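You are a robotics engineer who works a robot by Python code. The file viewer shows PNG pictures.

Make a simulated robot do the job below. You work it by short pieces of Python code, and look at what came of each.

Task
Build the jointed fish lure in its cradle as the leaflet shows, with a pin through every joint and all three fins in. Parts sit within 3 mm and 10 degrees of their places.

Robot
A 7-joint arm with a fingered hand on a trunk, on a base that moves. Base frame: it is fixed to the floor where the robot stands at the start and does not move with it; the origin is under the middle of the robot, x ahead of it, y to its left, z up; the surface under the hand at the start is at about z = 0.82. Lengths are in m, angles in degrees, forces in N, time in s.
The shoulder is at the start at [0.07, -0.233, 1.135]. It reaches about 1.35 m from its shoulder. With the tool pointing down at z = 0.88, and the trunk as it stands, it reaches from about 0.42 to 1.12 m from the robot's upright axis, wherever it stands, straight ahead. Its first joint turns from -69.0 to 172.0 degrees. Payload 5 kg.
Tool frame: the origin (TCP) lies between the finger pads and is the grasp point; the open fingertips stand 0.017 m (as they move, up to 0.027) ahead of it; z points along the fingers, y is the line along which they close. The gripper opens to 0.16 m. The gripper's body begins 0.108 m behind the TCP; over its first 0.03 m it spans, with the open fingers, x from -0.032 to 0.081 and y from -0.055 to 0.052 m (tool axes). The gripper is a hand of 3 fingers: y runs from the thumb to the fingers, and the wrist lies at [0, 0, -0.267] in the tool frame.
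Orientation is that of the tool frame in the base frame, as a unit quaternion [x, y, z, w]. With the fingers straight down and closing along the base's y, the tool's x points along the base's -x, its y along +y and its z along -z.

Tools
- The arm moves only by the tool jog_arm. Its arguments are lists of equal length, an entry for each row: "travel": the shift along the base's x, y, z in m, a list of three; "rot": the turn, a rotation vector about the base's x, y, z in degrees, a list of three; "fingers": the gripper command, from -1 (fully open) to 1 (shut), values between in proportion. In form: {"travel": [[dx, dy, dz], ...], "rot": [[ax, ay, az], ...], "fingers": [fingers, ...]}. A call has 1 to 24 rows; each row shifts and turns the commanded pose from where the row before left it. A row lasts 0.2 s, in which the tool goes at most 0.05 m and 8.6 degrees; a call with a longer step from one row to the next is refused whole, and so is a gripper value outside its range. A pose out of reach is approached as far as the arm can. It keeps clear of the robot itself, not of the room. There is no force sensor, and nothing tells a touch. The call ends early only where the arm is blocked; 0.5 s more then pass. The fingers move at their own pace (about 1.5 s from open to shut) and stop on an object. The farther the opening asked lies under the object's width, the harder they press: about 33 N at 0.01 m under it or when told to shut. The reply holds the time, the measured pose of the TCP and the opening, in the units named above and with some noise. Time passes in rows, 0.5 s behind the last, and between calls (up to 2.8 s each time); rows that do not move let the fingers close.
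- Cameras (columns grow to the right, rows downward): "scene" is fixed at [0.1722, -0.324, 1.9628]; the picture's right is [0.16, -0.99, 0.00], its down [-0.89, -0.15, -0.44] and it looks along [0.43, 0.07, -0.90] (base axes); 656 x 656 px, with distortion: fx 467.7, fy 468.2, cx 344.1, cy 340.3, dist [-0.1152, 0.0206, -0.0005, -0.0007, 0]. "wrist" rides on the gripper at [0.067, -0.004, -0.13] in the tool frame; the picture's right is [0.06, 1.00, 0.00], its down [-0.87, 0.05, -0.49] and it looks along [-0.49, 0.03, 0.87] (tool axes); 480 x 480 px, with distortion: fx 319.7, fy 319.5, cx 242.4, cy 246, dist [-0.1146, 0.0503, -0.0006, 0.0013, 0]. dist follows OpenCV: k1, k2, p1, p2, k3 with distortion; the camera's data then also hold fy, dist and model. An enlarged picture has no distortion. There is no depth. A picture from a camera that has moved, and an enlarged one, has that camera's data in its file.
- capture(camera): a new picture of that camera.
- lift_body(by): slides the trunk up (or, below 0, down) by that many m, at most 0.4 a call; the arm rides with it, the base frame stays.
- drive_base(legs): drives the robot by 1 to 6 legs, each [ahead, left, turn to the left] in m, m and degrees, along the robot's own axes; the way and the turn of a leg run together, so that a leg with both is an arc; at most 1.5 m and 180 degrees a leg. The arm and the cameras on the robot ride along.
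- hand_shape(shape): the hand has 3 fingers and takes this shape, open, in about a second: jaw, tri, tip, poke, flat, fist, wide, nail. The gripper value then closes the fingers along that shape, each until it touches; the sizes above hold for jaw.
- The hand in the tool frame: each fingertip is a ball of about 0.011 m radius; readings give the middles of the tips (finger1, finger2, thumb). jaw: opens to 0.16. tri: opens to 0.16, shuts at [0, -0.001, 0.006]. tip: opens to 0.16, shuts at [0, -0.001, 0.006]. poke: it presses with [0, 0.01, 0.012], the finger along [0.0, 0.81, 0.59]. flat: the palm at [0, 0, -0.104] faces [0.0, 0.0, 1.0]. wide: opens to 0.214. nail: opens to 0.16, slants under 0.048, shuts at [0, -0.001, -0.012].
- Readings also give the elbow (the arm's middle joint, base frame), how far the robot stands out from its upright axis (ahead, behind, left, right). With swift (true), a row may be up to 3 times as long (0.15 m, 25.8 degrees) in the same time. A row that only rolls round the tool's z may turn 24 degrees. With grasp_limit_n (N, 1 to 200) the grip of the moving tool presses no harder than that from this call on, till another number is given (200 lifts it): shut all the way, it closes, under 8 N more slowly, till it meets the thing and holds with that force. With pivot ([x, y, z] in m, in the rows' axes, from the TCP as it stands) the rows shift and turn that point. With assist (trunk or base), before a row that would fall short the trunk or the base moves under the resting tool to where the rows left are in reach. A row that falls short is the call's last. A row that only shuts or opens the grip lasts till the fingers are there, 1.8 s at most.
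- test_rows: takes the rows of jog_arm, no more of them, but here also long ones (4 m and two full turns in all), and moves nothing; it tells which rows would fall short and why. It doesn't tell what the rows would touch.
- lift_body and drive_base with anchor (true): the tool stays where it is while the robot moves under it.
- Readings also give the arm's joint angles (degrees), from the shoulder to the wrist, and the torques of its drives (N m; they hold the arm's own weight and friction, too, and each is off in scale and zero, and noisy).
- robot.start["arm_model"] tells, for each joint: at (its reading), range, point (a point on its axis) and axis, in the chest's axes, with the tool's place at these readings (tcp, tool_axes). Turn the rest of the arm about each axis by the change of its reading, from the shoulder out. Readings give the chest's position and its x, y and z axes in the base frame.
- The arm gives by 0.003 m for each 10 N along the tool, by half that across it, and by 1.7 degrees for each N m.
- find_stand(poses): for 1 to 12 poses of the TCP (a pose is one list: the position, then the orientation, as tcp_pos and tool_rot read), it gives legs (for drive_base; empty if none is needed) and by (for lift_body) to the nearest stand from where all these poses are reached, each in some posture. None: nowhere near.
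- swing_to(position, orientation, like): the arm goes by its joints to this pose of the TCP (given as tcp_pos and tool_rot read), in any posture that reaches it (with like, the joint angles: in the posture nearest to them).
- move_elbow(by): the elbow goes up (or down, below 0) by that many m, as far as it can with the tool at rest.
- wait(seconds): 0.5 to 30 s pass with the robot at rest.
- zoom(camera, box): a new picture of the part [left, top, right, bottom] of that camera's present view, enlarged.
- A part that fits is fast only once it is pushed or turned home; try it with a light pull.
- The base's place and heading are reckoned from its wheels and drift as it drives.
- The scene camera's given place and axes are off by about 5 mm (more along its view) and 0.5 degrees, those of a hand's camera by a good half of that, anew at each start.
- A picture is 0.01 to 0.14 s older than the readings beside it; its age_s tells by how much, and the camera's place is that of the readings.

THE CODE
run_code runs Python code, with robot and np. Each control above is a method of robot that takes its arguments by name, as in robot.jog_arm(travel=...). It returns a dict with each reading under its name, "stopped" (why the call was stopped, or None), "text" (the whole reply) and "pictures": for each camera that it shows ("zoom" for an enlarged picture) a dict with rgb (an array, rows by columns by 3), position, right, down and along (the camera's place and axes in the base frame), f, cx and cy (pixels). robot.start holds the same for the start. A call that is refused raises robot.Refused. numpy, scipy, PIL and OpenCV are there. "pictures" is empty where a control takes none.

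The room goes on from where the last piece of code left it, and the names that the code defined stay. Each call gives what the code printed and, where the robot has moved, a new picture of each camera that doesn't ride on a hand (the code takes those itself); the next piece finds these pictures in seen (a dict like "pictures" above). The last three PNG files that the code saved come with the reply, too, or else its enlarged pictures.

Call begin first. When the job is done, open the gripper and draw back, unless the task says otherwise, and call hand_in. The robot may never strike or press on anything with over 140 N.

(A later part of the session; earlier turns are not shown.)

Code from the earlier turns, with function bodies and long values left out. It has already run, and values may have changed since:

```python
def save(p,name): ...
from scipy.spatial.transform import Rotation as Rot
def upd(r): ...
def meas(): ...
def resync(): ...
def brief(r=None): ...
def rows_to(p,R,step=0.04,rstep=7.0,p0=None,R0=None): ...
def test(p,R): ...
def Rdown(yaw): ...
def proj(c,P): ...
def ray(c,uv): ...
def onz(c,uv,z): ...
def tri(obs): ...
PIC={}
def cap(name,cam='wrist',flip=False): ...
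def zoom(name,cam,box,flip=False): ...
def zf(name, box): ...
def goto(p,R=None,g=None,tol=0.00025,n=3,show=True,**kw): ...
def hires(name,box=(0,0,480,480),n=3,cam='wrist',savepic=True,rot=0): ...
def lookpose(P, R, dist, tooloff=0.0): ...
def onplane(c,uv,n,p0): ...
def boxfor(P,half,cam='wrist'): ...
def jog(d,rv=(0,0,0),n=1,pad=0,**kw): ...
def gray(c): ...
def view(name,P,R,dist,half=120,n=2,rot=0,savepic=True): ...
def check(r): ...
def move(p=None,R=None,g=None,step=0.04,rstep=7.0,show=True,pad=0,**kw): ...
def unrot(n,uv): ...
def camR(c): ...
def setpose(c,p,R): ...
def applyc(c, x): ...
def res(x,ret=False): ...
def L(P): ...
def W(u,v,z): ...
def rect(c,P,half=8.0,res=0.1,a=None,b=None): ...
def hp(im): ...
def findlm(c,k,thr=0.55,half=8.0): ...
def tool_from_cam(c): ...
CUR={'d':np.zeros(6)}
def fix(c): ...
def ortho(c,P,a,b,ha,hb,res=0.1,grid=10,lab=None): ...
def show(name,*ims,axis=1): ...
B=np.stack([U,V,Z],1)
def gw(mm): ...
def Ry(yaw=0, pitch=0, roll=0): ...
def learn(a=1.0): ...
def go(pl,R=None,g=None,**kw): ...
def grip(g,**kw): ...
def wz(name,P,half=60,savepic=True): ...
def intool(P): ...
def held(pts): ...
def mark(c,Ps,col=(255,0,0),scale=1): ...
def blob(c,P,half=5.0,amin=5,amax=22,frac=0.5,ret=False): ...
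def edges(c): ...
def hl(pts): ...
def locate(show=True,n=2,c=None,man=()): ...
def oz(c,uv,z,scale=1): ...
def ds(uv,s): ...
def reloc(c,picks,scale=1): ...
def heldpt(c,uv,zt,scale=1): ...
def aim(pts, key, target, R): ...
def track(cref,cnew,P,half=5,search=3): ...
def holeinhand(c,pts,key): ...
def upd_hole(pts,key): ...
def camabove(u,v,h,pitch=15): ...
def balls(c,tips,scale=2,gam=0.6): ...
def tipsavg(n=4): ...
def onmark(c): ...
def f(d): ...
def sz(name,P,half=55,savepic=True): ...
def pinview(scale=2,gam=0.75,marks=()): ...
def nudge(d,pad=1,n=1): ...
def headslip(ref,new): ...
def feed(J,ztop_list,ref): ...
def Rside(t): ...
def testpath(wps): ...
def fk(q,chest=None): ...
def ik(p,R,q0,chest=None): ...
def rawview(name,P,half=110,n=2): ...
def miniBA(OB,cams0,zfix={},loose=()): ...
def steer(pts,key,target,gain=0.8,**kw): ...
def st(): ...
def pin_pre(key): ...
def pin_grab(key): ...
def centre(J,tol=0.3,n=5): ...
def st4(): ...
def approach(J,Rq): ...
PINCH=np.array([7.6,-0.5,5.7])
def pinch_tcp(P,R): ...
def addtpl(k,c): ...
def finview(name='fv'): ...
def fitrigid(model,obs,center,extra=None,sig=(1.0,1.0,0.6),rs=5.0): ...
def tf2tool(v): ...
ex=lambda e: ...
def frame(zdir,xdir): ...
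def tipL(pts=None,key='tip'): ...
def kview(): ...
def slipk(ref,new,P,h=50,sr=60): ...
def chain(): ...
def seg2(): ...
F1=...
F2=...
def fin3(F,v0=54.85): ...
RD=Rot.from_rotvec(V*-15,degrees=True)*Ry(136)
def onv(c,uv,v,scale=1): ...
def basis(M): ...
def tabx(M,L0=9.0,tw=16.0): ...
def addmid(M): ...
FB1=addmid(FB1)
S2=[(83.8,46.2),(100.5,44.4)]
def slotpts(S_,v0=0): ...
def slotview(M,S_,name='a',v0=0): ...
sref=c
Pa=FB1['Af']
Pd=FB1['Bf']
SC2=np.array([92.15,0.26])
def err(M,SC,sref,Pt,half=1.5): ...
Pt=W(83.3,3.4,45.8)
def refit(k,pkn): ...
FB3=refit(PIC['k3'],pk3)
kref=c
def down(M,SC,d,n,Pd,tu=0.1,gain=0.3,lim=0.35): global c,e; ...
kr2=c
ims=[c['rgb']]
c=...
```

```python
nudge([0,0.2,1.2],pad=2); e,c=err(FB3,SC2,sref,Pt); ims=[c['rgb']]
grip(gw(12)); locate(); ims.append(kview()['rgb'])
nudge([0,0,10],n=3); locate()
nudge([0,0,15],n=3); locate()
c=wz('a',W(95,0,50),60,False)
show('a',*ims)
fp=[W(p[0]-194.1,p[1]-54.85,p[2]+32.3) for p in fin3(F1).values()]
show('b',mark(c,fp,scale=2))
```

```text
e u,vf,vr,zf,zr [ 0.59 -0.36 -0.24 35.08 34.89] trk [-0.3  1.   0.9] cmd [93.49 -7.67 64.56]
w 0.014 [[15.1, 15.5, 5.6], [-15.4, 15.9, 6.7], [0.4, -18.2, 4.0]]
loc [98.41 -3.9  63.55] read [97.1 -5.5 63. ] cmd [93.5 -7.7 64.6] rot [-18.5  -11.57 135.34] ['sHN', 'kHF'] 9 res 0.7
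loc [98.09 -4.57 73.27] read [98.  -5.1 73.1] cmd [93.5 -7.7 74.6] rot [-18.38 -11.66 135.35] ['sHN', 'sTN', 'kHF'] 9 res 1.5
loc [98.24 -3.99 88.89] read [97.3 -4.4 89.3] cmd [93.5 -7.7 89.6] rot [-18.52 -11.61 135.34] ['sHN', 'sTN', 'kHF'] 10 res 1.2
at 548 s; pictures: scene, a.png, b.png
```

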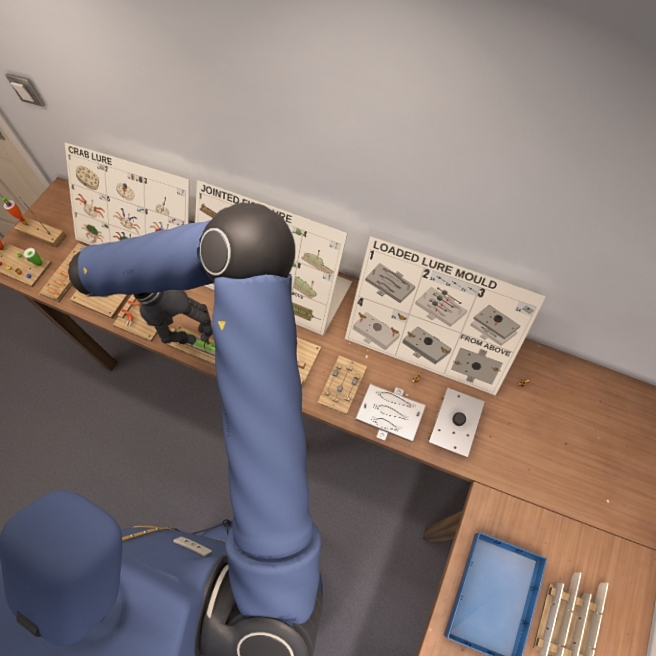

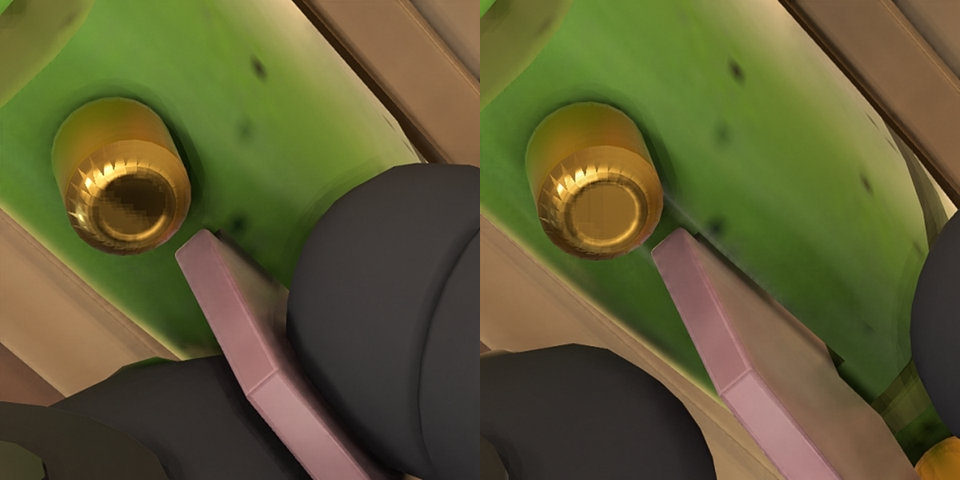

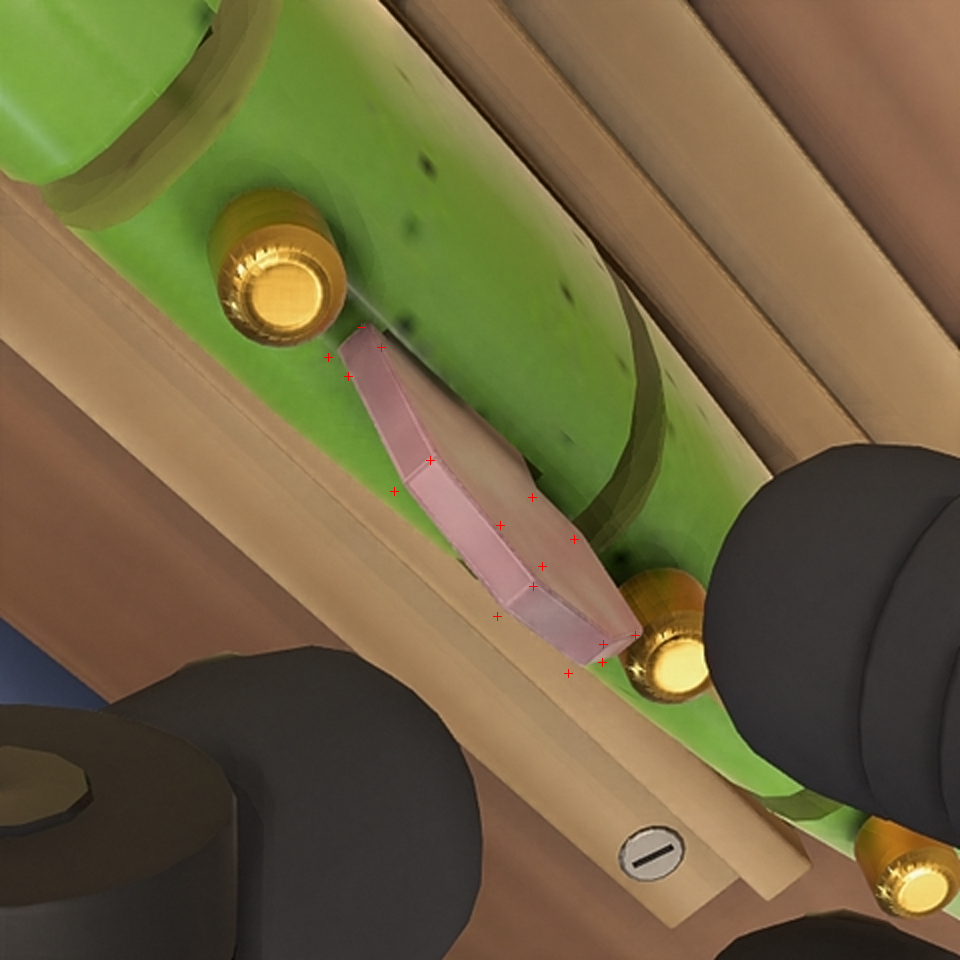

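```python
grip(gw(12),grasp_limit_n=7)
go((98,-4,112),RD,step=0.02)
T2=pinch_tcp((339.5,54.85,24.3),RD); print(T2)
go((T2[0],T2[1],112),RD,step=0.035)
go(T2+[0,0,28],RD,step=0.02); locate(); learn(0.8)
f3=fin3(F2)
c=wz('a',W(340,54.85,22),40,False)
show('a',mark(c,[W(*v) for v in f3.values()],scale=2)); show('b',PIC['_full']['rgb'])
```

```text
w 0.014 [[15.1, 15.5, 5.6], [-15.4, 15.9, 6.7], [0.4, -18.2, 4.0]]
[343.6409  49.9303  31.3106]
loc [343.9   49.69  58.14] read [344.5  49.   57.9] cmd [338.6  46.5  59.9] rot [-17.94  -6.98 135.24] ['bN', 'bF', 'yS', 'hS'] 0 res 1.6
at 554 s; pictures: scene, a.png, b.png
```

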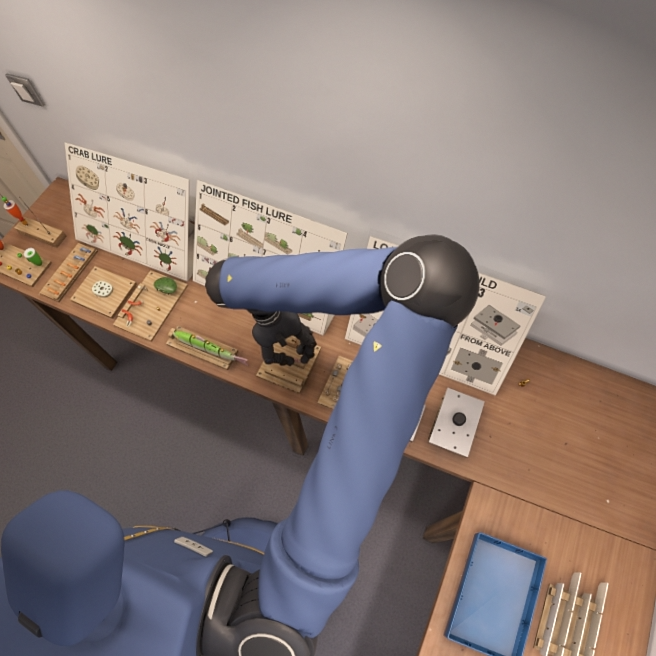

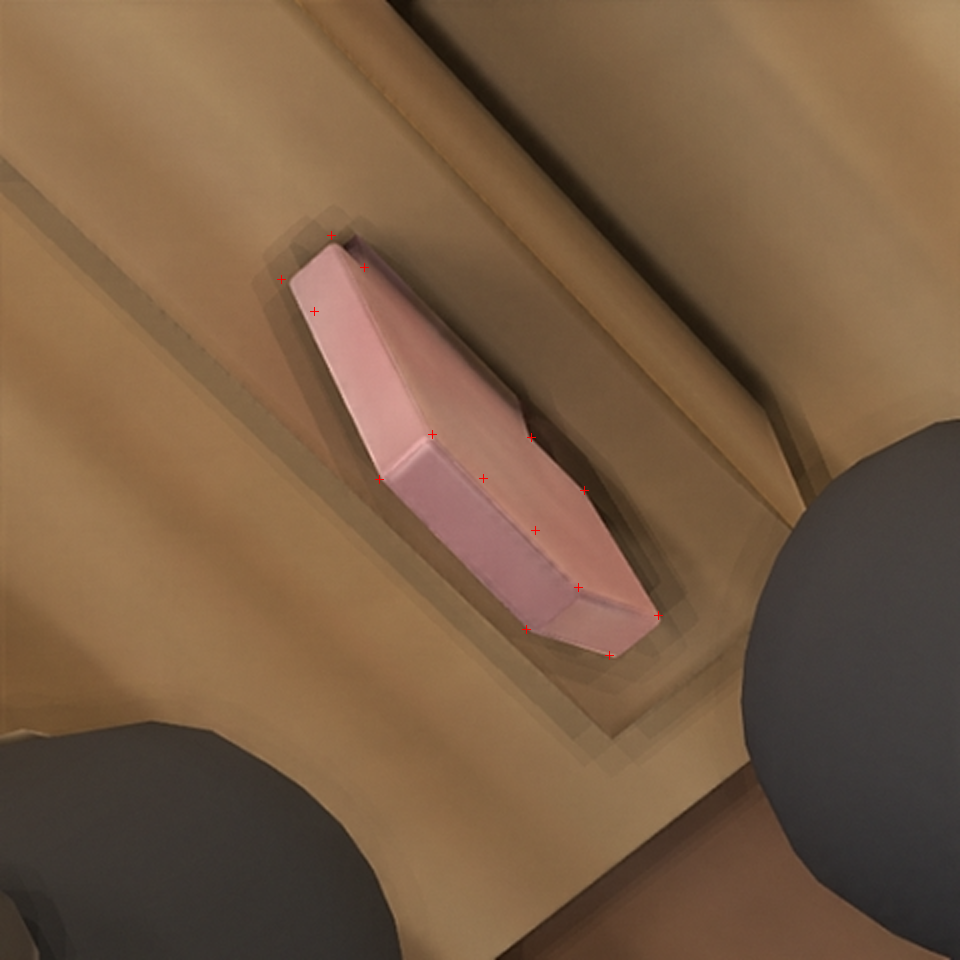

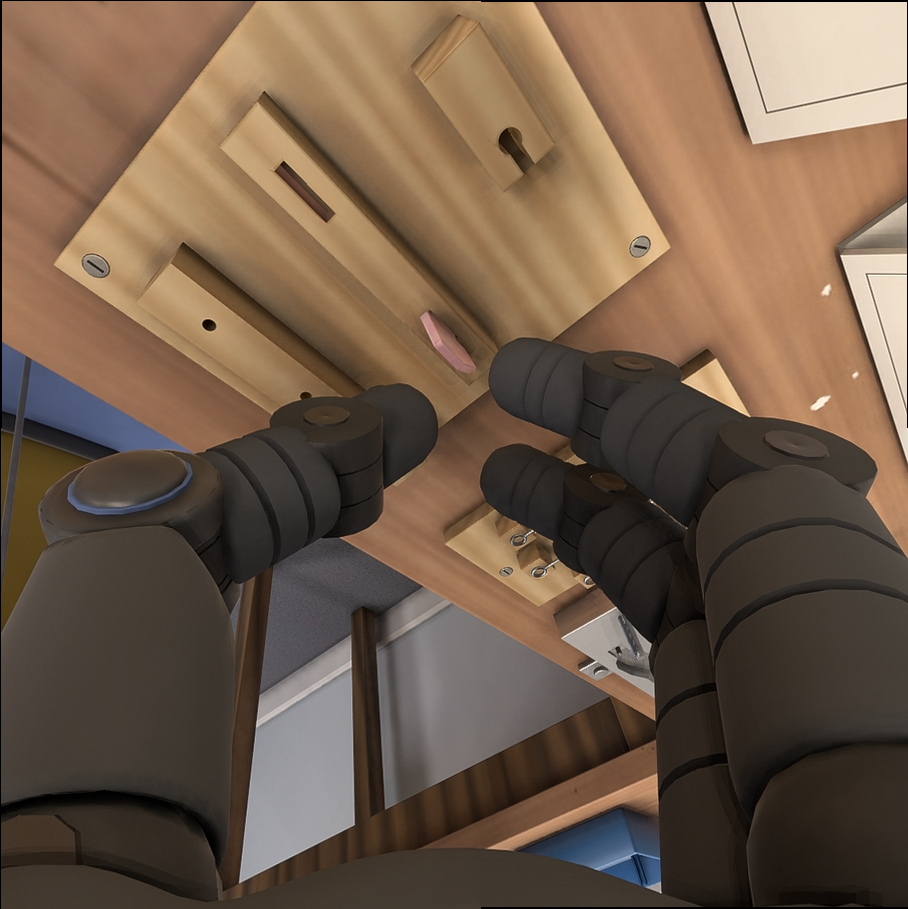

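```python
T2=pinch_tcp((339.5,54.85,23.7),RD)
go(T2+[0,0,15],RD); locate(); learn(0.5)
go(T2+[0,0,6],RD); locate(); learn(0.5)
go(T2,RD); locate()
print(T2,intool(W(339.5,54.85,23.7)).round(2))
KB2=[205,165,275,235]
k=fix(robot.zoom(camera='wrist',box=KB2)['pictures']['zoom']); PIC['g0']=k
show('a',mark(k,[W(*v) for v in f3.values()],scale=2)); show('b',PIC['_full']['rgb'])
```

```text
loc [343.35  49.83  46.25] read [343.6  49.   45.6] cmd [338.4  46.7  47.3] rot [-17.89  -7.   135.26] ['bN', 'bF', 'yS', 'hS'] 0 res 1.9
loc [343.01  49.57  36.82] read [341.4  48.2  36.3] cmd [338.6  46.7  38. ] rot [-17.84  -6.93 135.26] ['bN', 'bF', 'yS', 'hS'] 0 res 1.9
loc [343.82  50.71  30.89] read [342.7  50.2  30. ] cmd [338.9  46.9  32. ] rot [-17.43  -7.27 134.74] ['bN', 'bF', 'yS', 'hS'] 0 res 2.0
[343.6409  49.9303  30.7106] [ 7.18 -1.25  5.86]
at 556 s; pictures: scene, a.png, b.png
```

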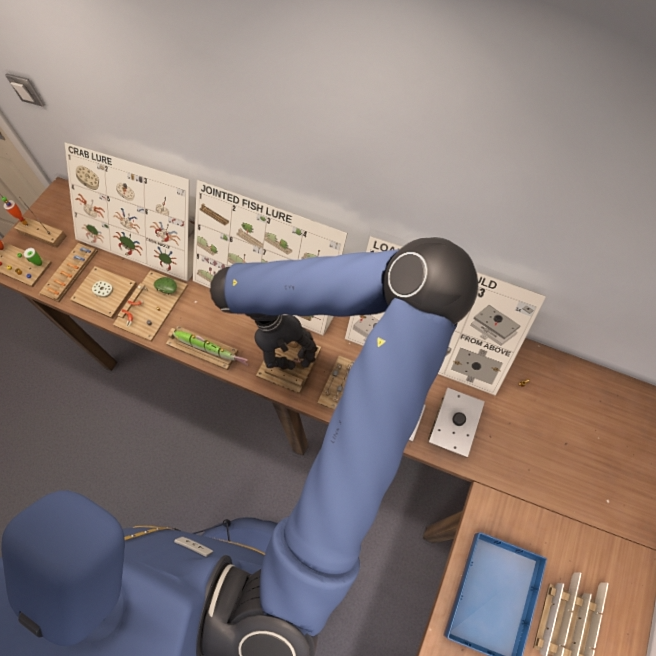

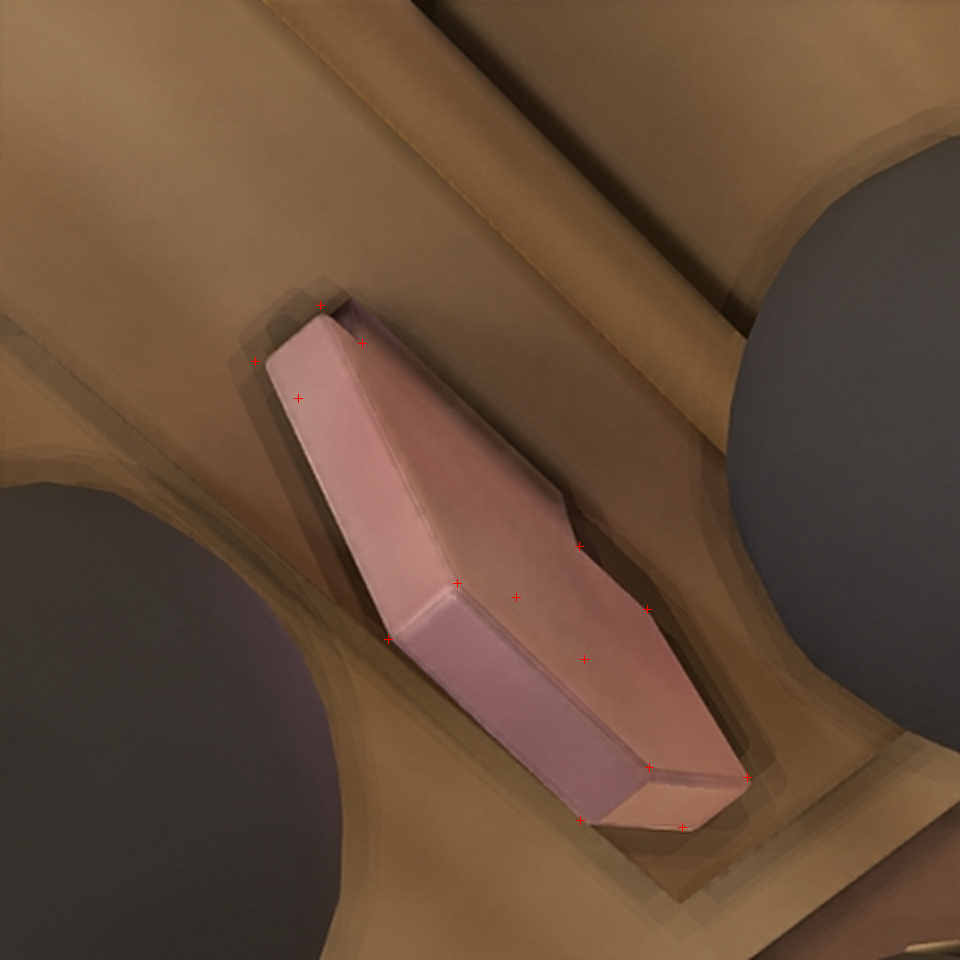

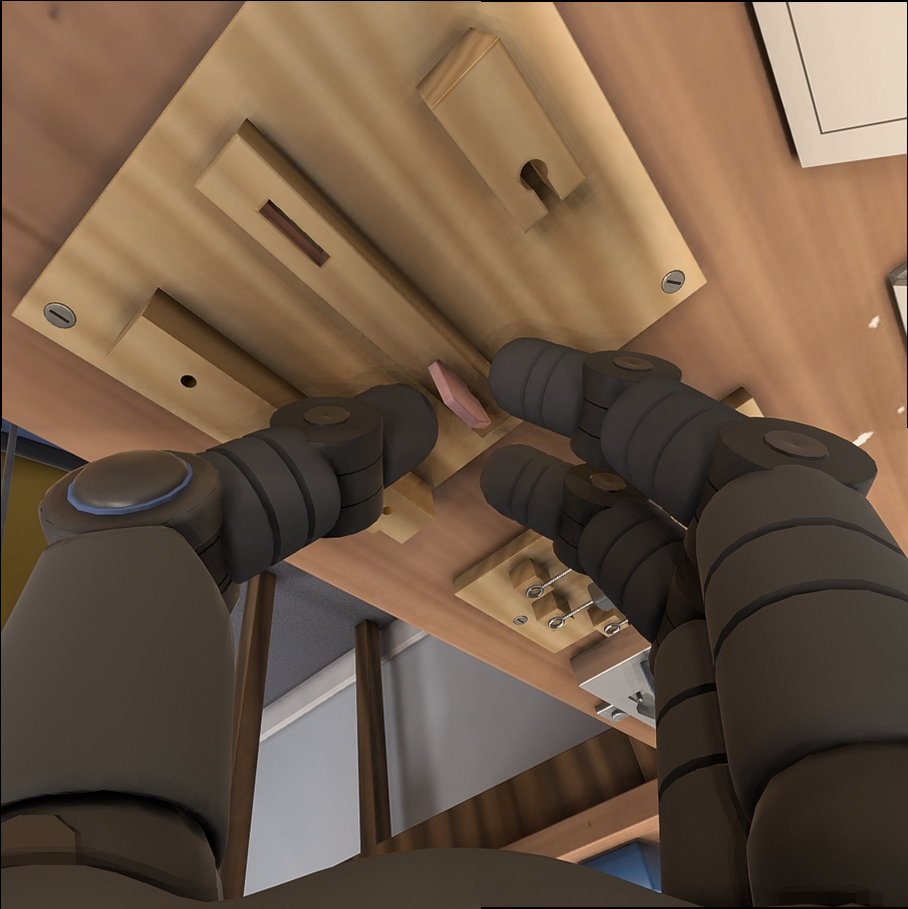

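```python
g0=PIC['g0']
F2['A']=(330.1,14.8); F2['C']=(344.0,28.4); F2['E']=(351.7,21.7); F2['tf']=(332.1,14.8)
f3=fin3(F2); GS={k:intool(W(*v)) for k,v in f3.items()}
gk0=dict(An=(264,364),Af=(323,311),Bn=(391,638),Bf=(455,585),Cn=(587,826),Cf=(651,773),En=(690,833),Ef=(752,783),Ff=(649,611),trf=(579,547))
GS0,_=fitrigid(GS,[(g0,k,ds(uv,2),2.0) for k,uv in gk0.items()],np.array(PINCH),sig=(1,1,0.3),rs=0.5); hl(GS0)
gres={k:ds(uv,2)-proj(g0,held(GS0)[k])[0] for k,uv in gk0.items()}
grip(1.0,grasp_limit_n=5); locate()
def gview(): return fix(robot.zoom(camera='wrist',box=KB2)['pictures']['zoom'])
g1=gview(); ims=[g1['rgb']]
for i in range(3):
    nudge([0,0,3],n=2); locate(); c=gview(); print(slipk(g1,c,GS0['Bf'],h=40,sr=40)); ims.append(c['rgb'])
show('a',np.concatenate(ims[:2],1),np.concatenate(ims[2:],1),axis=0)
```

```text
x [-0.04  0.01  0.02 -0.14 -0.06 -0.03] res [-0.7  0.4  0.8 -0.2 -0.8  0.5  0.5 -0.3 -0.3 -0.1  0.8 -0.1 -0.4 -0.   0.2  0.  -0.4 -0.2  0.2  0. ]
{'An': array([330.16,  53.33,  14.77]), 'Af': array([330.16,  56.33,  14.77]), 'Bn': array([334.03,  53.32,  27.48]), 'Bf': array([334.03,  56.32,  27.48]), 'Cn': array([344.03,  53.33,  28.4 ]), 'Cf': array([344.03,  56.33,  28.4 ]), 'En': array([351.74,  53.34,  21.72]), 'Ef': array([351.74,  56.34,  21.72]), 'Fn': array([347.76,  53.34,  14.81]), 'Ff': array([347.76,  56.34,  14.81]), 'tfn': array([332.16,  53.33,  14.77]), 'tff': array([332.16,  56.33,  14.77]), 'trn': array([343.86,  53.34,  14.8 ]), 'trf': array([343.86,  56.34,  14.8 ])}
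w 0.001 [[15.1, 10.7, 6.3], [-14.1, 8.1, 5.1], [0.5, -10.1, 4.6]]
loc [343.86  50.81  30.69] read [342.8  50.4  29.8] cmd [338.9  46.9  32. ] rot [-17.42  -7.27 134.77] ['bN', 'bF', 'yS', 'hS'] 0 res 2.0
loc [343.59  50.27  33.77] read [343.8  49.9  32.7] cmd [338.9  46.9  35. ] rot [-17.44  -7.35 134.78] ['bN', 'bF', 'yS', 'hS'] 0 res 2.2
[-0.53 -1.07  0.91]
loc [343.62  50.95  36.79] read [343.1  50.1  34.6] cmd [338.9  46.9  38. ] rot [-17.41  -7.24 134.77] ['bN', 'bF', 'yS', 'hS'] 0 res 1.9
[-0.74 -1.47  0.92]
loc [343.95  50.63  39.73] read [342.3  49.8  39.6] cmd [338.9  46.9  41. ] rot [-17.36  -7.28 134.75] ['bN', 'bF', 'yS', 'hS'] 0 res 1.7
[-1.4  -2.67  0.79]
at 561 s; pictures: scene, a.png
```

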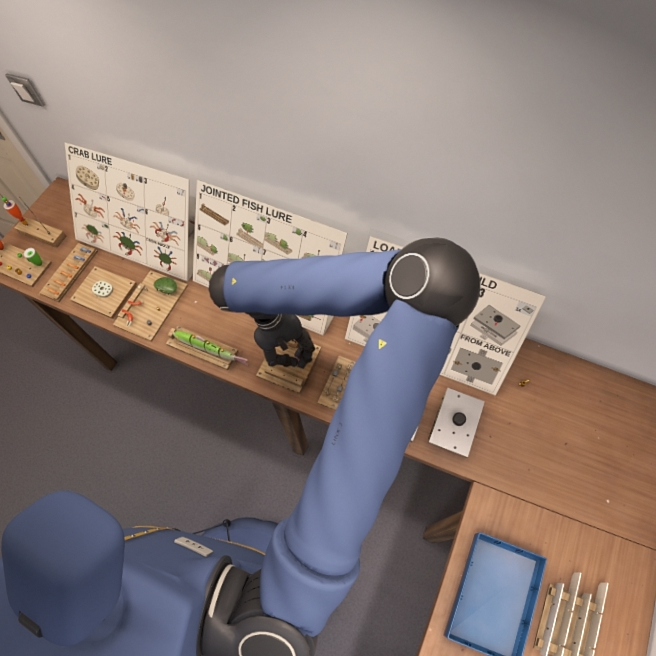

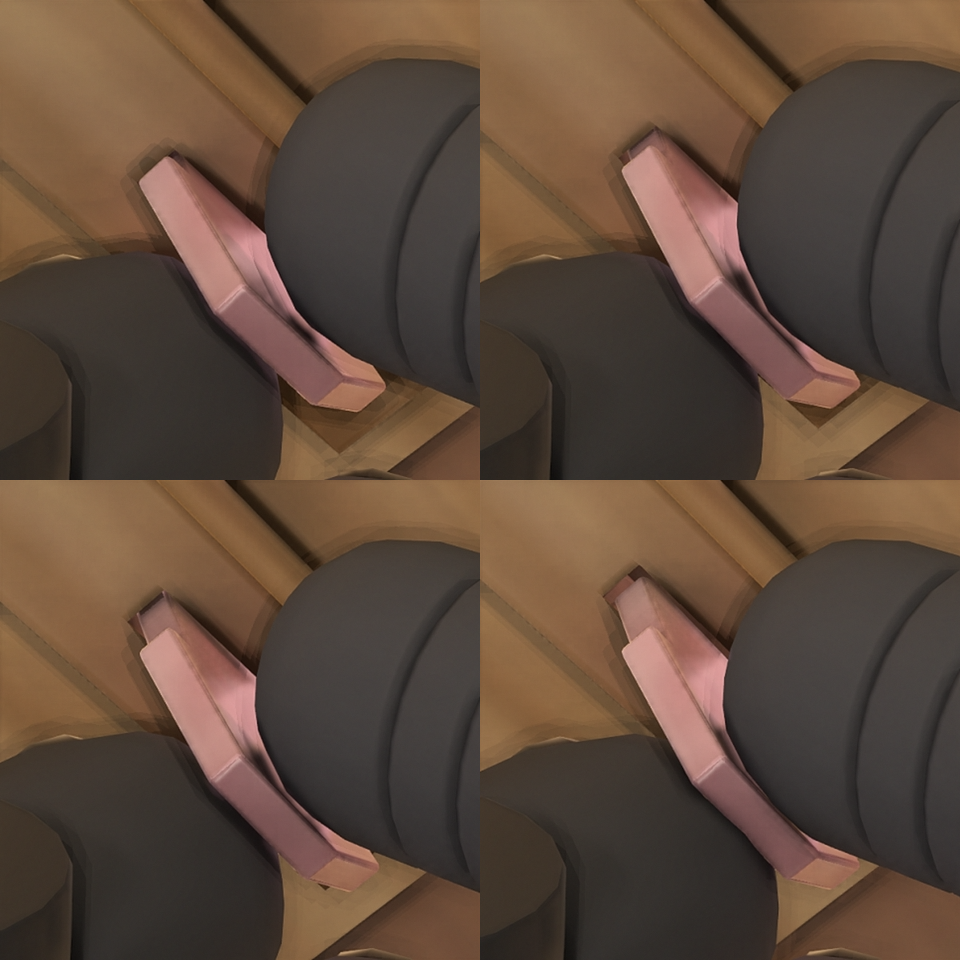

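```python
for i in range(3):
    r=jog([0,0,0],pad=3); locate(show=False); c2=gview(); print(np.round(np.array(r['fingertips'])*1e3,1).tolist(),slipk(c,c2,GS0['Bf'],h=30,sr=40))
g2=c2
show('a',mark(g2,list(held(GS0).values()),scale=2))
```

```text
[[15.0, 8.3, 5.8], [-15.1, 7.3, 4.8], [0.3, -9.6, 3.5]] [-0.27  0.13  0.99]
[[15.0, 8.3, 5.8], [-15.1, 7.3, 4.8], [0.3, -9.6, 3.5]] [-0.27  0.13  0.99]
[[15.0, 8.3, 5.8], [-15.1, 7.3, 4.8], [0.3, -9.6, 3.5]] [-0.27  0.13  0.99]
at 563 s; pictures: scene, a.png
```

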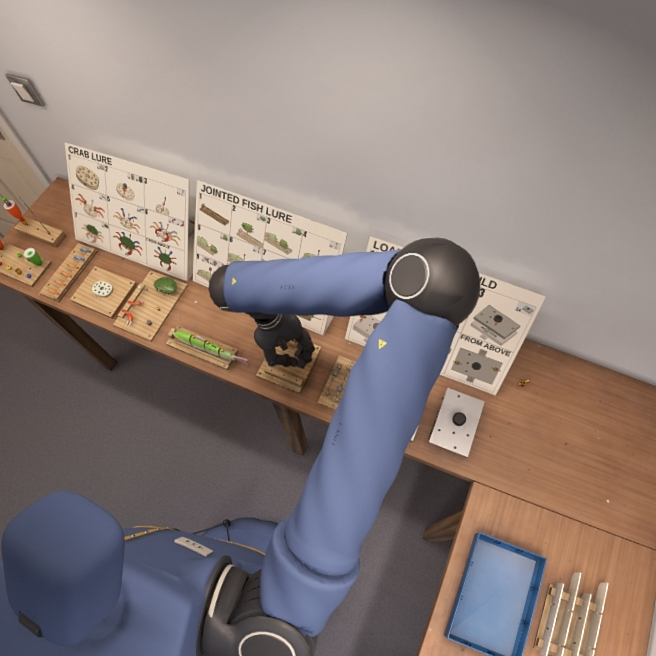

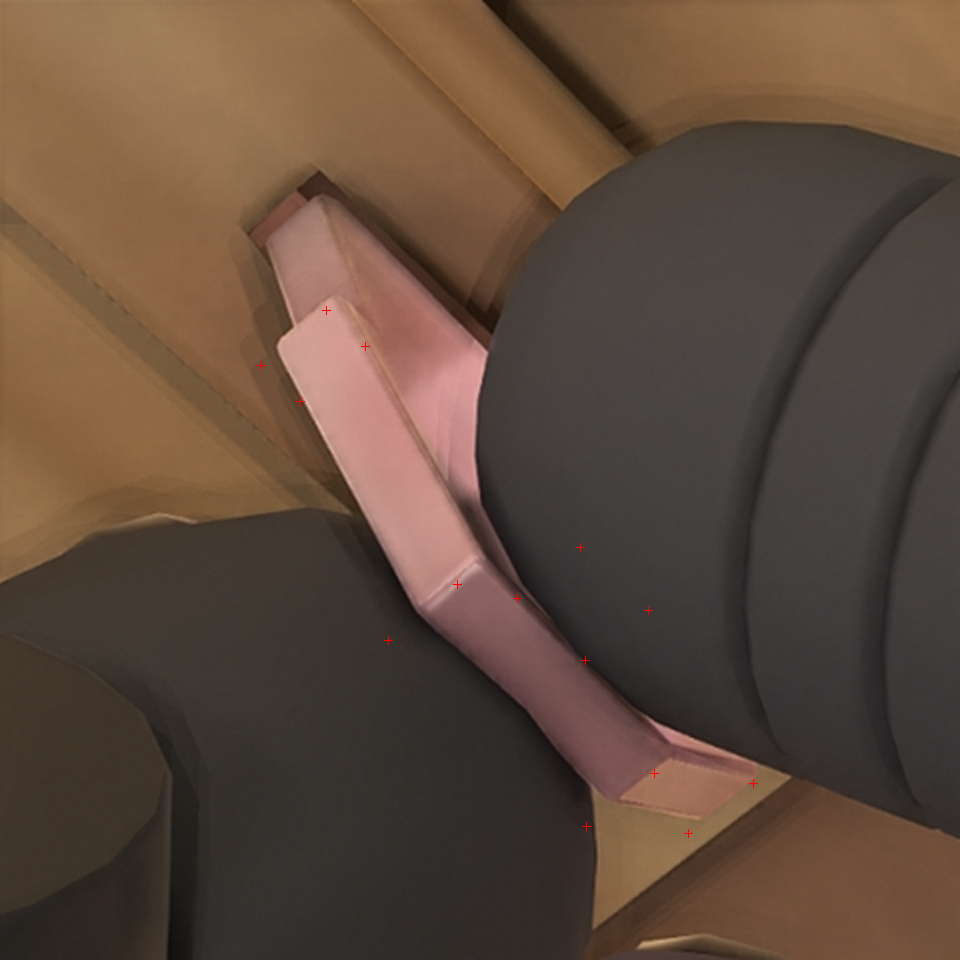

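```python
gk1=dict(An=(276,345),Af=(337,293),Bn=(418,607),Bf=(481,556),Cn=(609,799),Cf=(672,750),En=(700,820),Ef=(760,771),bfn=(264,241),bff=(324,191))
obs=[(g2,k,ds(uv,2)-gres.get(k,0),1.5) for k,uv in gk1.items()]
GS1,_=fitrigid(GS0,obs,np.array(PINCH),extra=tabx(GS0,L0=9.5),sig=(0.7,0.7,1.0),rs=4)
GS1=addmid(GS1); hl(GS1); eu,ev,ez=basis(GS1); print([(CUR['R'].apply(e)@B).round(3) for e in (eu,ev,ez)])
for nm,t in [('f1',(15.0,8.3,5.8)),('th',(0.3,-9.6,3.5))]:
    d=np.array(t)-(GS1['An']+GS1['Af'])/2; print(nm,'fin coords',(330.1+d@eu).round(1),(d@ev).round(1),(14.8+d@ez).round(1))
eu,ev,ez=basis(FB1)
for nm,t in [('f1',(15.0,8.5,6.3)),('th',(-0.1,-9.4,4.0))]:
    d=np.array(t)-(FB1['An']+FB1['Af'])/2; print('big',nm,'fin coords',(276+d@eu).round(1),(d@ev).round(1),(14.2+d@ez).round(1))
show('a',mark(g2,list(held(GS1).values()),scale=2))
```

```text
x [ 0.71  0.58  0.35  2.24 -2.43  0.66  0.4 ] res [ 0.3  0.6 -0.1 -0.1 -0.3  0.5  0.3 -0.6 -0.4  1.1  0.2 -0.8 -0.6  0.2  0.2 -0.6 -0.2  0.5  0.5 -0.6]
{'An': array([330.21,  53.89,  23.32]), 'Af': array([330.29,  56.89,  23.16]), 'Bn': array([334.06,  54.45,  36.02]), 'Bf': array([334.14,  57.45,  35.86]), 'Cn': array([344.05,  54.25,  36.97]), 'Cf': array([344.13,  57.24,  36.82]), 'En': array([351.78,  53.71,  30.32]), 'Ef': array([351.85,  56.71,  30.16]), 'Fn': array([347.81,  53.45,  23.41]), 'Ff': array([347.88,  56.45,  23.25]), 'tfn': array([332.21,  53.84,  23.33]), 'tff': array([332.29,  56.84,  23.17]), 'trn': array([343.91,  53.55,  23.39]), 'trf': array([343.98,  56.55,  23.23]), 'bfn': array([332.25,  53.29,  12.65]), 'brn': array([343.95,  53.  ,  12.71]), 'bff': array([332.33,  56.29,  12.49]), 'brf': array([344.02,  55.99,  12.56]), 'bf': array([332.29,  54.79,  12.57]), 'br': array([343.99,  54.5 ,  12.63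]), 'tip': array([338.14,  54.64,  12.6 ])}
[array([ 1.   , -0.025,  0.005]), array([ 0.025,  0.998, -0.052]), array([-0.004,  0.052,  0.999])]
f1 fin coords 340.2 11.4 25.0
th fin coords 338.3 -11.8 25.4
big f1 fin coords 288.8 11.5 26.1
big th fin coords 286.9 -12.0 26.7
at 563 s; pictures: a.png
```

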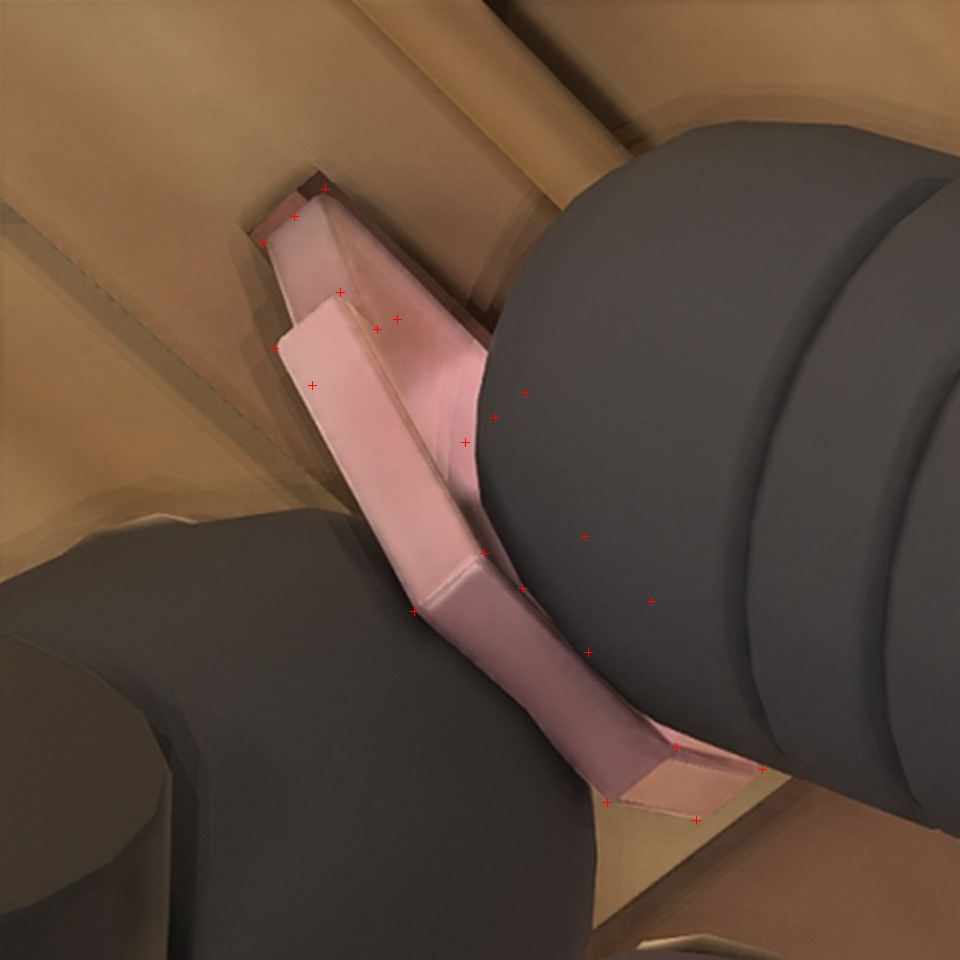

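```python
nudge([0,0,10],n=4); locate(); c=gview(); print(slipk(g2,c,GS1['Cf'],h=30,sr=30))
eu,ev,ez=basis(GS1)
RS=Rot.from_matrix(B)*frame(ez,eu).inv()
print(((RS*RD.inv()).as_rotvec(degrees=True)@B).round(2))
go((343.6,50,105),RD,step=0.012)
TS=aim(GS1,'tip',(132.2,0.2,40.5+20),RS); print(TS)
go((TS[0],TS[1],105),RS,step=0.02)
go(TS,RS,step=0.01); locate(); learn(0.7)
hl({k:GS1[k] for k in ['bf','br']})
g3=gview(); print(slipk(g2,g3,GS1['Cf'],h=30,sr=30))
S3=[(125.6,40.5),(138.2,37.0)]
c=finview('fv4')
show('a',mark(c,slotpts(S3),scale=2)); show('b',mark(g3,list(held(GS1).values()),scale=2))
```

```text
loc [343.64  50.84  49.7 ] read [342.4  50.1  49.6] cmd [338.9  46.9  51. ] rot [-17.32  -7.31 134.74] ['bN', 'bF', 'yS', 'hS'] 0 res 1.7
[0.   0.   0.98]
[3.19 0.53 1.14]
[138.2318  -5.0977  87.3148]
loc [137.84  -5.38  87.11] read [137.2  -6.4  86.4] cmd [133.5  -8.1  88.6] rot [-15.65 -10.7  135.3 ] ['sTF', 'kHF'] 10 res 1.8
{'bf': array([126.  ,  -0.02,  60.29]), 'br': array([137.7 ,  -0.12,  60.29])}
[1.94 0.87 0.9 ]
at 570 s; pictures: scene, a.png, b.png
```

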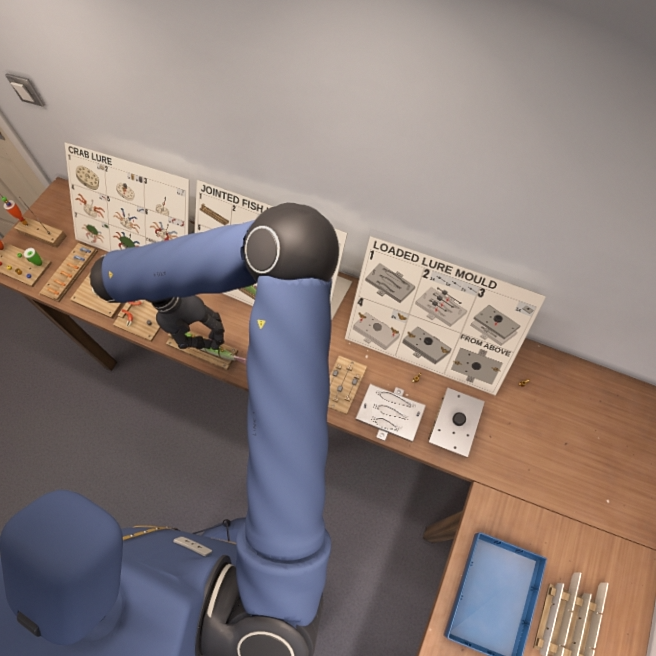

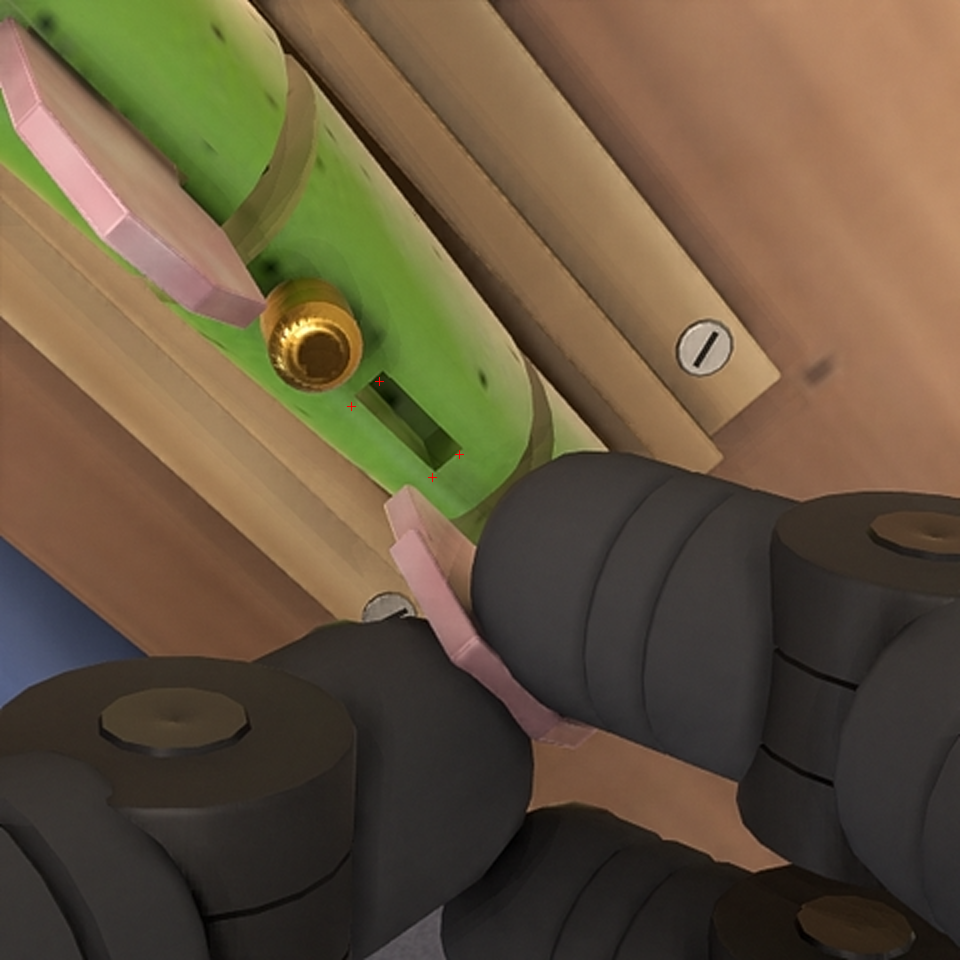

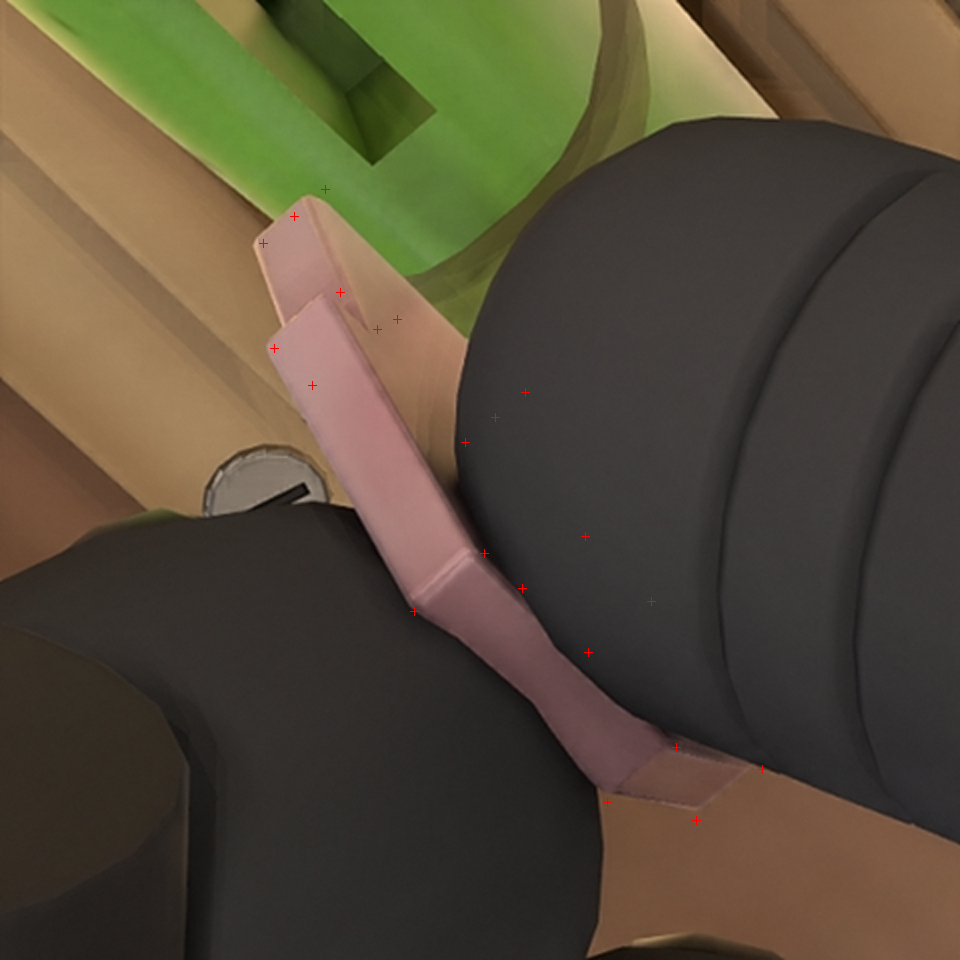

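```python
c=PIC['fv4']
sl=[oz(c,uv,z,2) for uv,z in [((356,397),40.5),((383,372),40.5),((462,450),37),((436,471),37)]]; print(sl)
def refit2(k,pkn,M0):
    obs=[(k,kk,ds(uv,2)-gres.get(kk,0),1.5) for kk,uv in pkn.items()]
    M,_=fitrigid(M0,obs,np.array(PINCH),sig=(0.5,0.5,0.6),rs=3)
    print([ (CUR['R'].apply(e)@B).round(3) for e in basis(M)]); hl({kk:M[kk] for kk in ['bf','br']}); return M
gk2=dict(An=(265,347),Af=(326,292),Bn=(412,601),Bf=(473,547),Cn=(603,792),Cf=(668,738),En=(697,810),bfn=(252,245),bff=(311,191))
GS2=refit2(g3,gk2,GS1)
KBOX=[195,150,265,220]
sref=kview()
show('a',mark(sref,slotpts(S3,0.8),scale=2))
```

```text
[array([125.29,  -0.82,  40.5 ]), array([125.25,   2.58,  40.5 ]), array([138.11,   2.22,  37.  ]), array([137.96,  -1.04,  37.  ])]
x [ 0.07 -0.21  0.42  0.35 -0.41 -1.13] res [ 0.3 -0.2 -0.5 -0.3 -0.6  0.5  0.2 -0.2  0.6  0.3  0.1 -0.4 -0.2  0.5 -0.2  0.1  0.3 -0.2]
[array([1.   , 0.008, 0.002]), array([-0.008,  1.   , -0.015]), array([-0.002,  0.015,  1.   ])]
{'bf': array([125.96,  -0.51,  59.81]), 'br': array([137.66,  -0.41,  59.83])}
at 570 s; pictures: a.png
```

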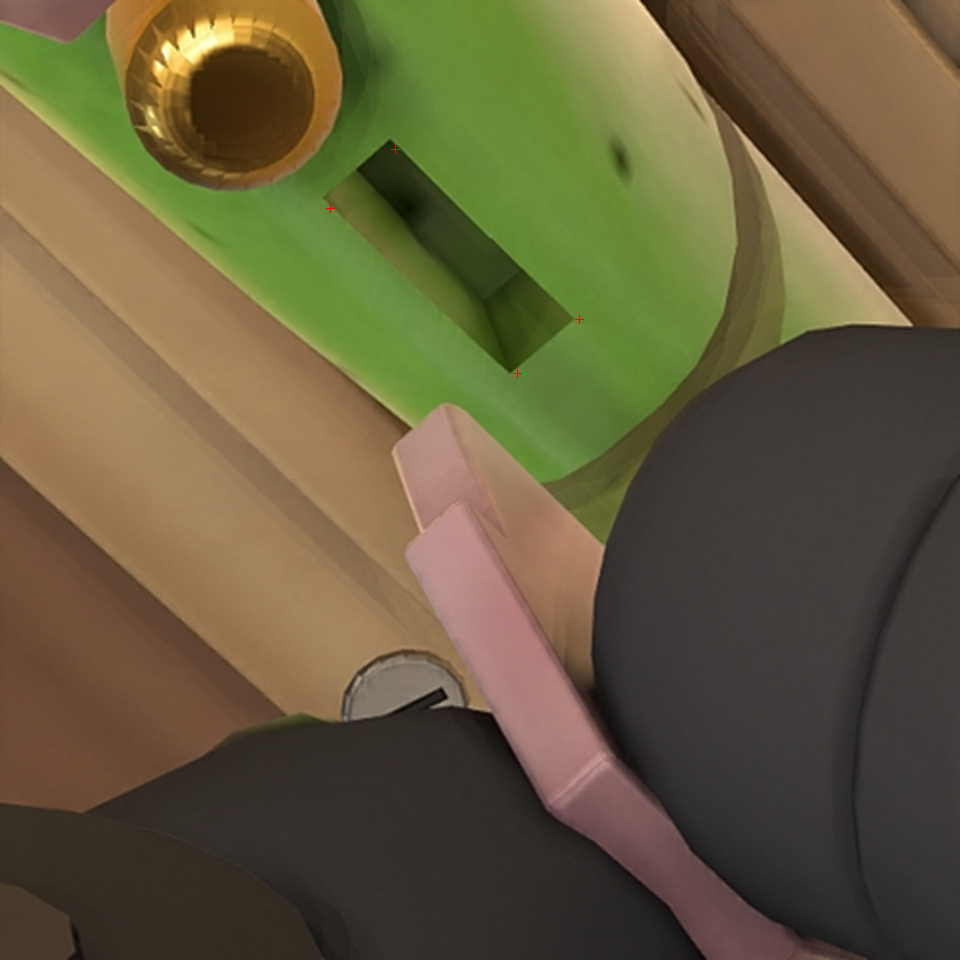

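```python
print([oz(sref,uv,z,2) for uv,z in [((324,197),40.5),((390,139),40.5),((574,319),38),((511,373),38)]])
S3=[(125.15,40.5),(137.7,38.0)]; SC3=np.array([131.3,0.85]); Pt=W(124.9,2.9,40.4)
kref=sref; Pd=GS2['Bf']
nudge([0,1.2,-10],n=4,pad=2); e,c=err(GS2,SC3,sref,Pt); print(slipk(kref,c,Pd,h=25,sr=30))
nudge([-0.6*(e[0]-0.5),-0.6*e[1],44.0-e[3]],n=3,pad=2); e,c=err(GS2,SC3,sref,Pt); print(slipk(kref,c,Pd,h=25,sr=30))
c=slotview(GS2,S3,'a',0.85)
```

```text
[array([125.1 ,  -0.82,  40.5 ]), array([125.16,   2.7 ,  40.5 ]), array([137.55,   2.56,  38.  ]), array([137.51,  -0.93,  38.  ])]
e u,vf,vr,zf,zr [ 1.4  -0.12 -0.02 50.69 50.69] trk [ 0.1  -0.    0.97] cmd [133.47  -6.91  78.57]
[-0.07  0.    1.  ]
e u,vf,vr,zf,zr [ 0.44  0.43  0.53 43.57 43.57] trk [ 0.1  -0.1   0.87] cmd [132.92  -6.84  71.87]
[-0.07  0.    1.  ]
{'bf': array([125.99,   1.18,  43.57]), 'br': array([137.69,   1.28,  43.57])}
at 572 s; pictures: scene, a.png
```

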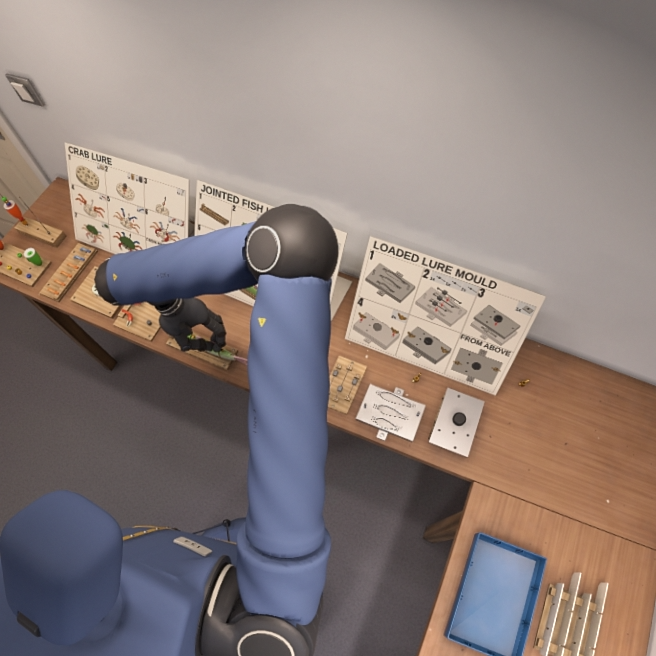

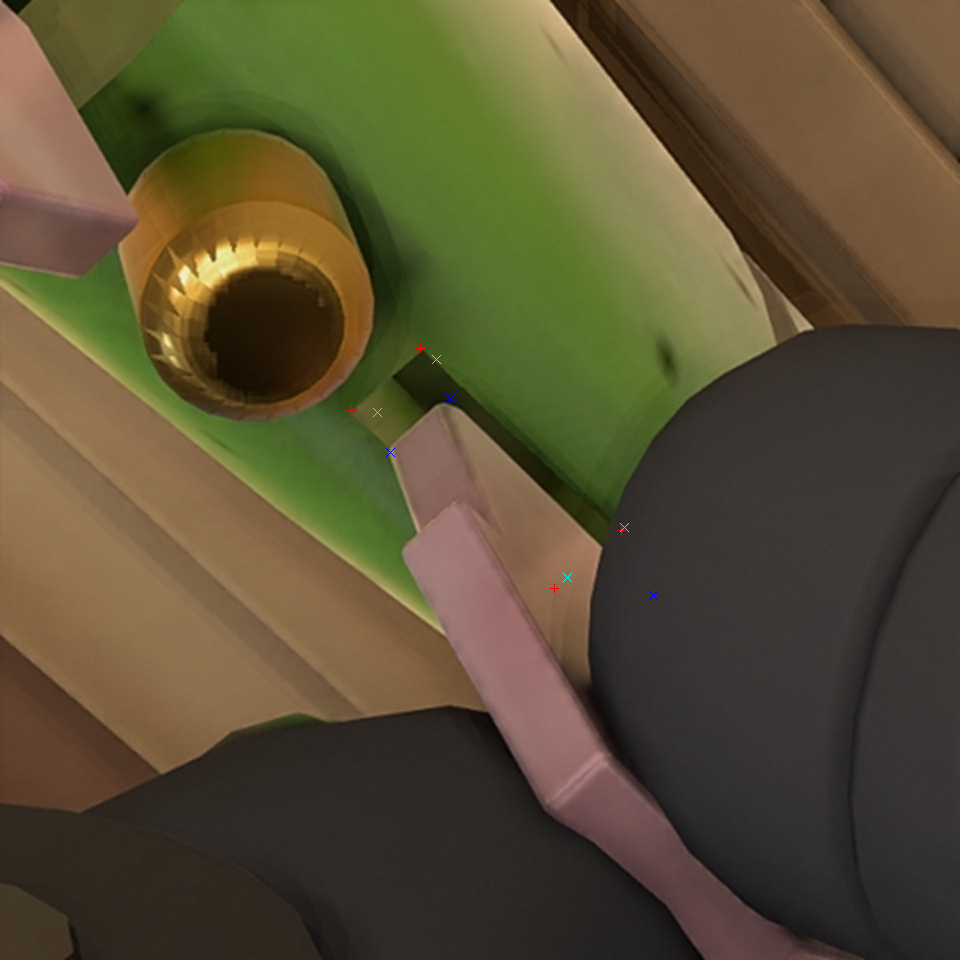

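```python
sref=c; SC3=SC3+np.array([0.1,0.0]); kref=c
nudge([0,-0.2,-1.5],pad=2); e,c=err(GS2,SC3,sref,Pt); print(slipk(kref,c,Pd,h=25,sr=30))
c=slotview(GS2,S3,'a',0.85)
```

```text
e u,vf,vr,zf,zr [ 0.38  0.16  0.25 42.72 42.72] trk [0.   0.1  0.96] cmd [132.92  -7.04  70.37]
[0. 0. 1.]
{'bf': array([125.93,   1.11,  42.72]), 'br': array([137.63,   1.2 ,  42.72])}
at 573 s; pictures: scene, a.png
```

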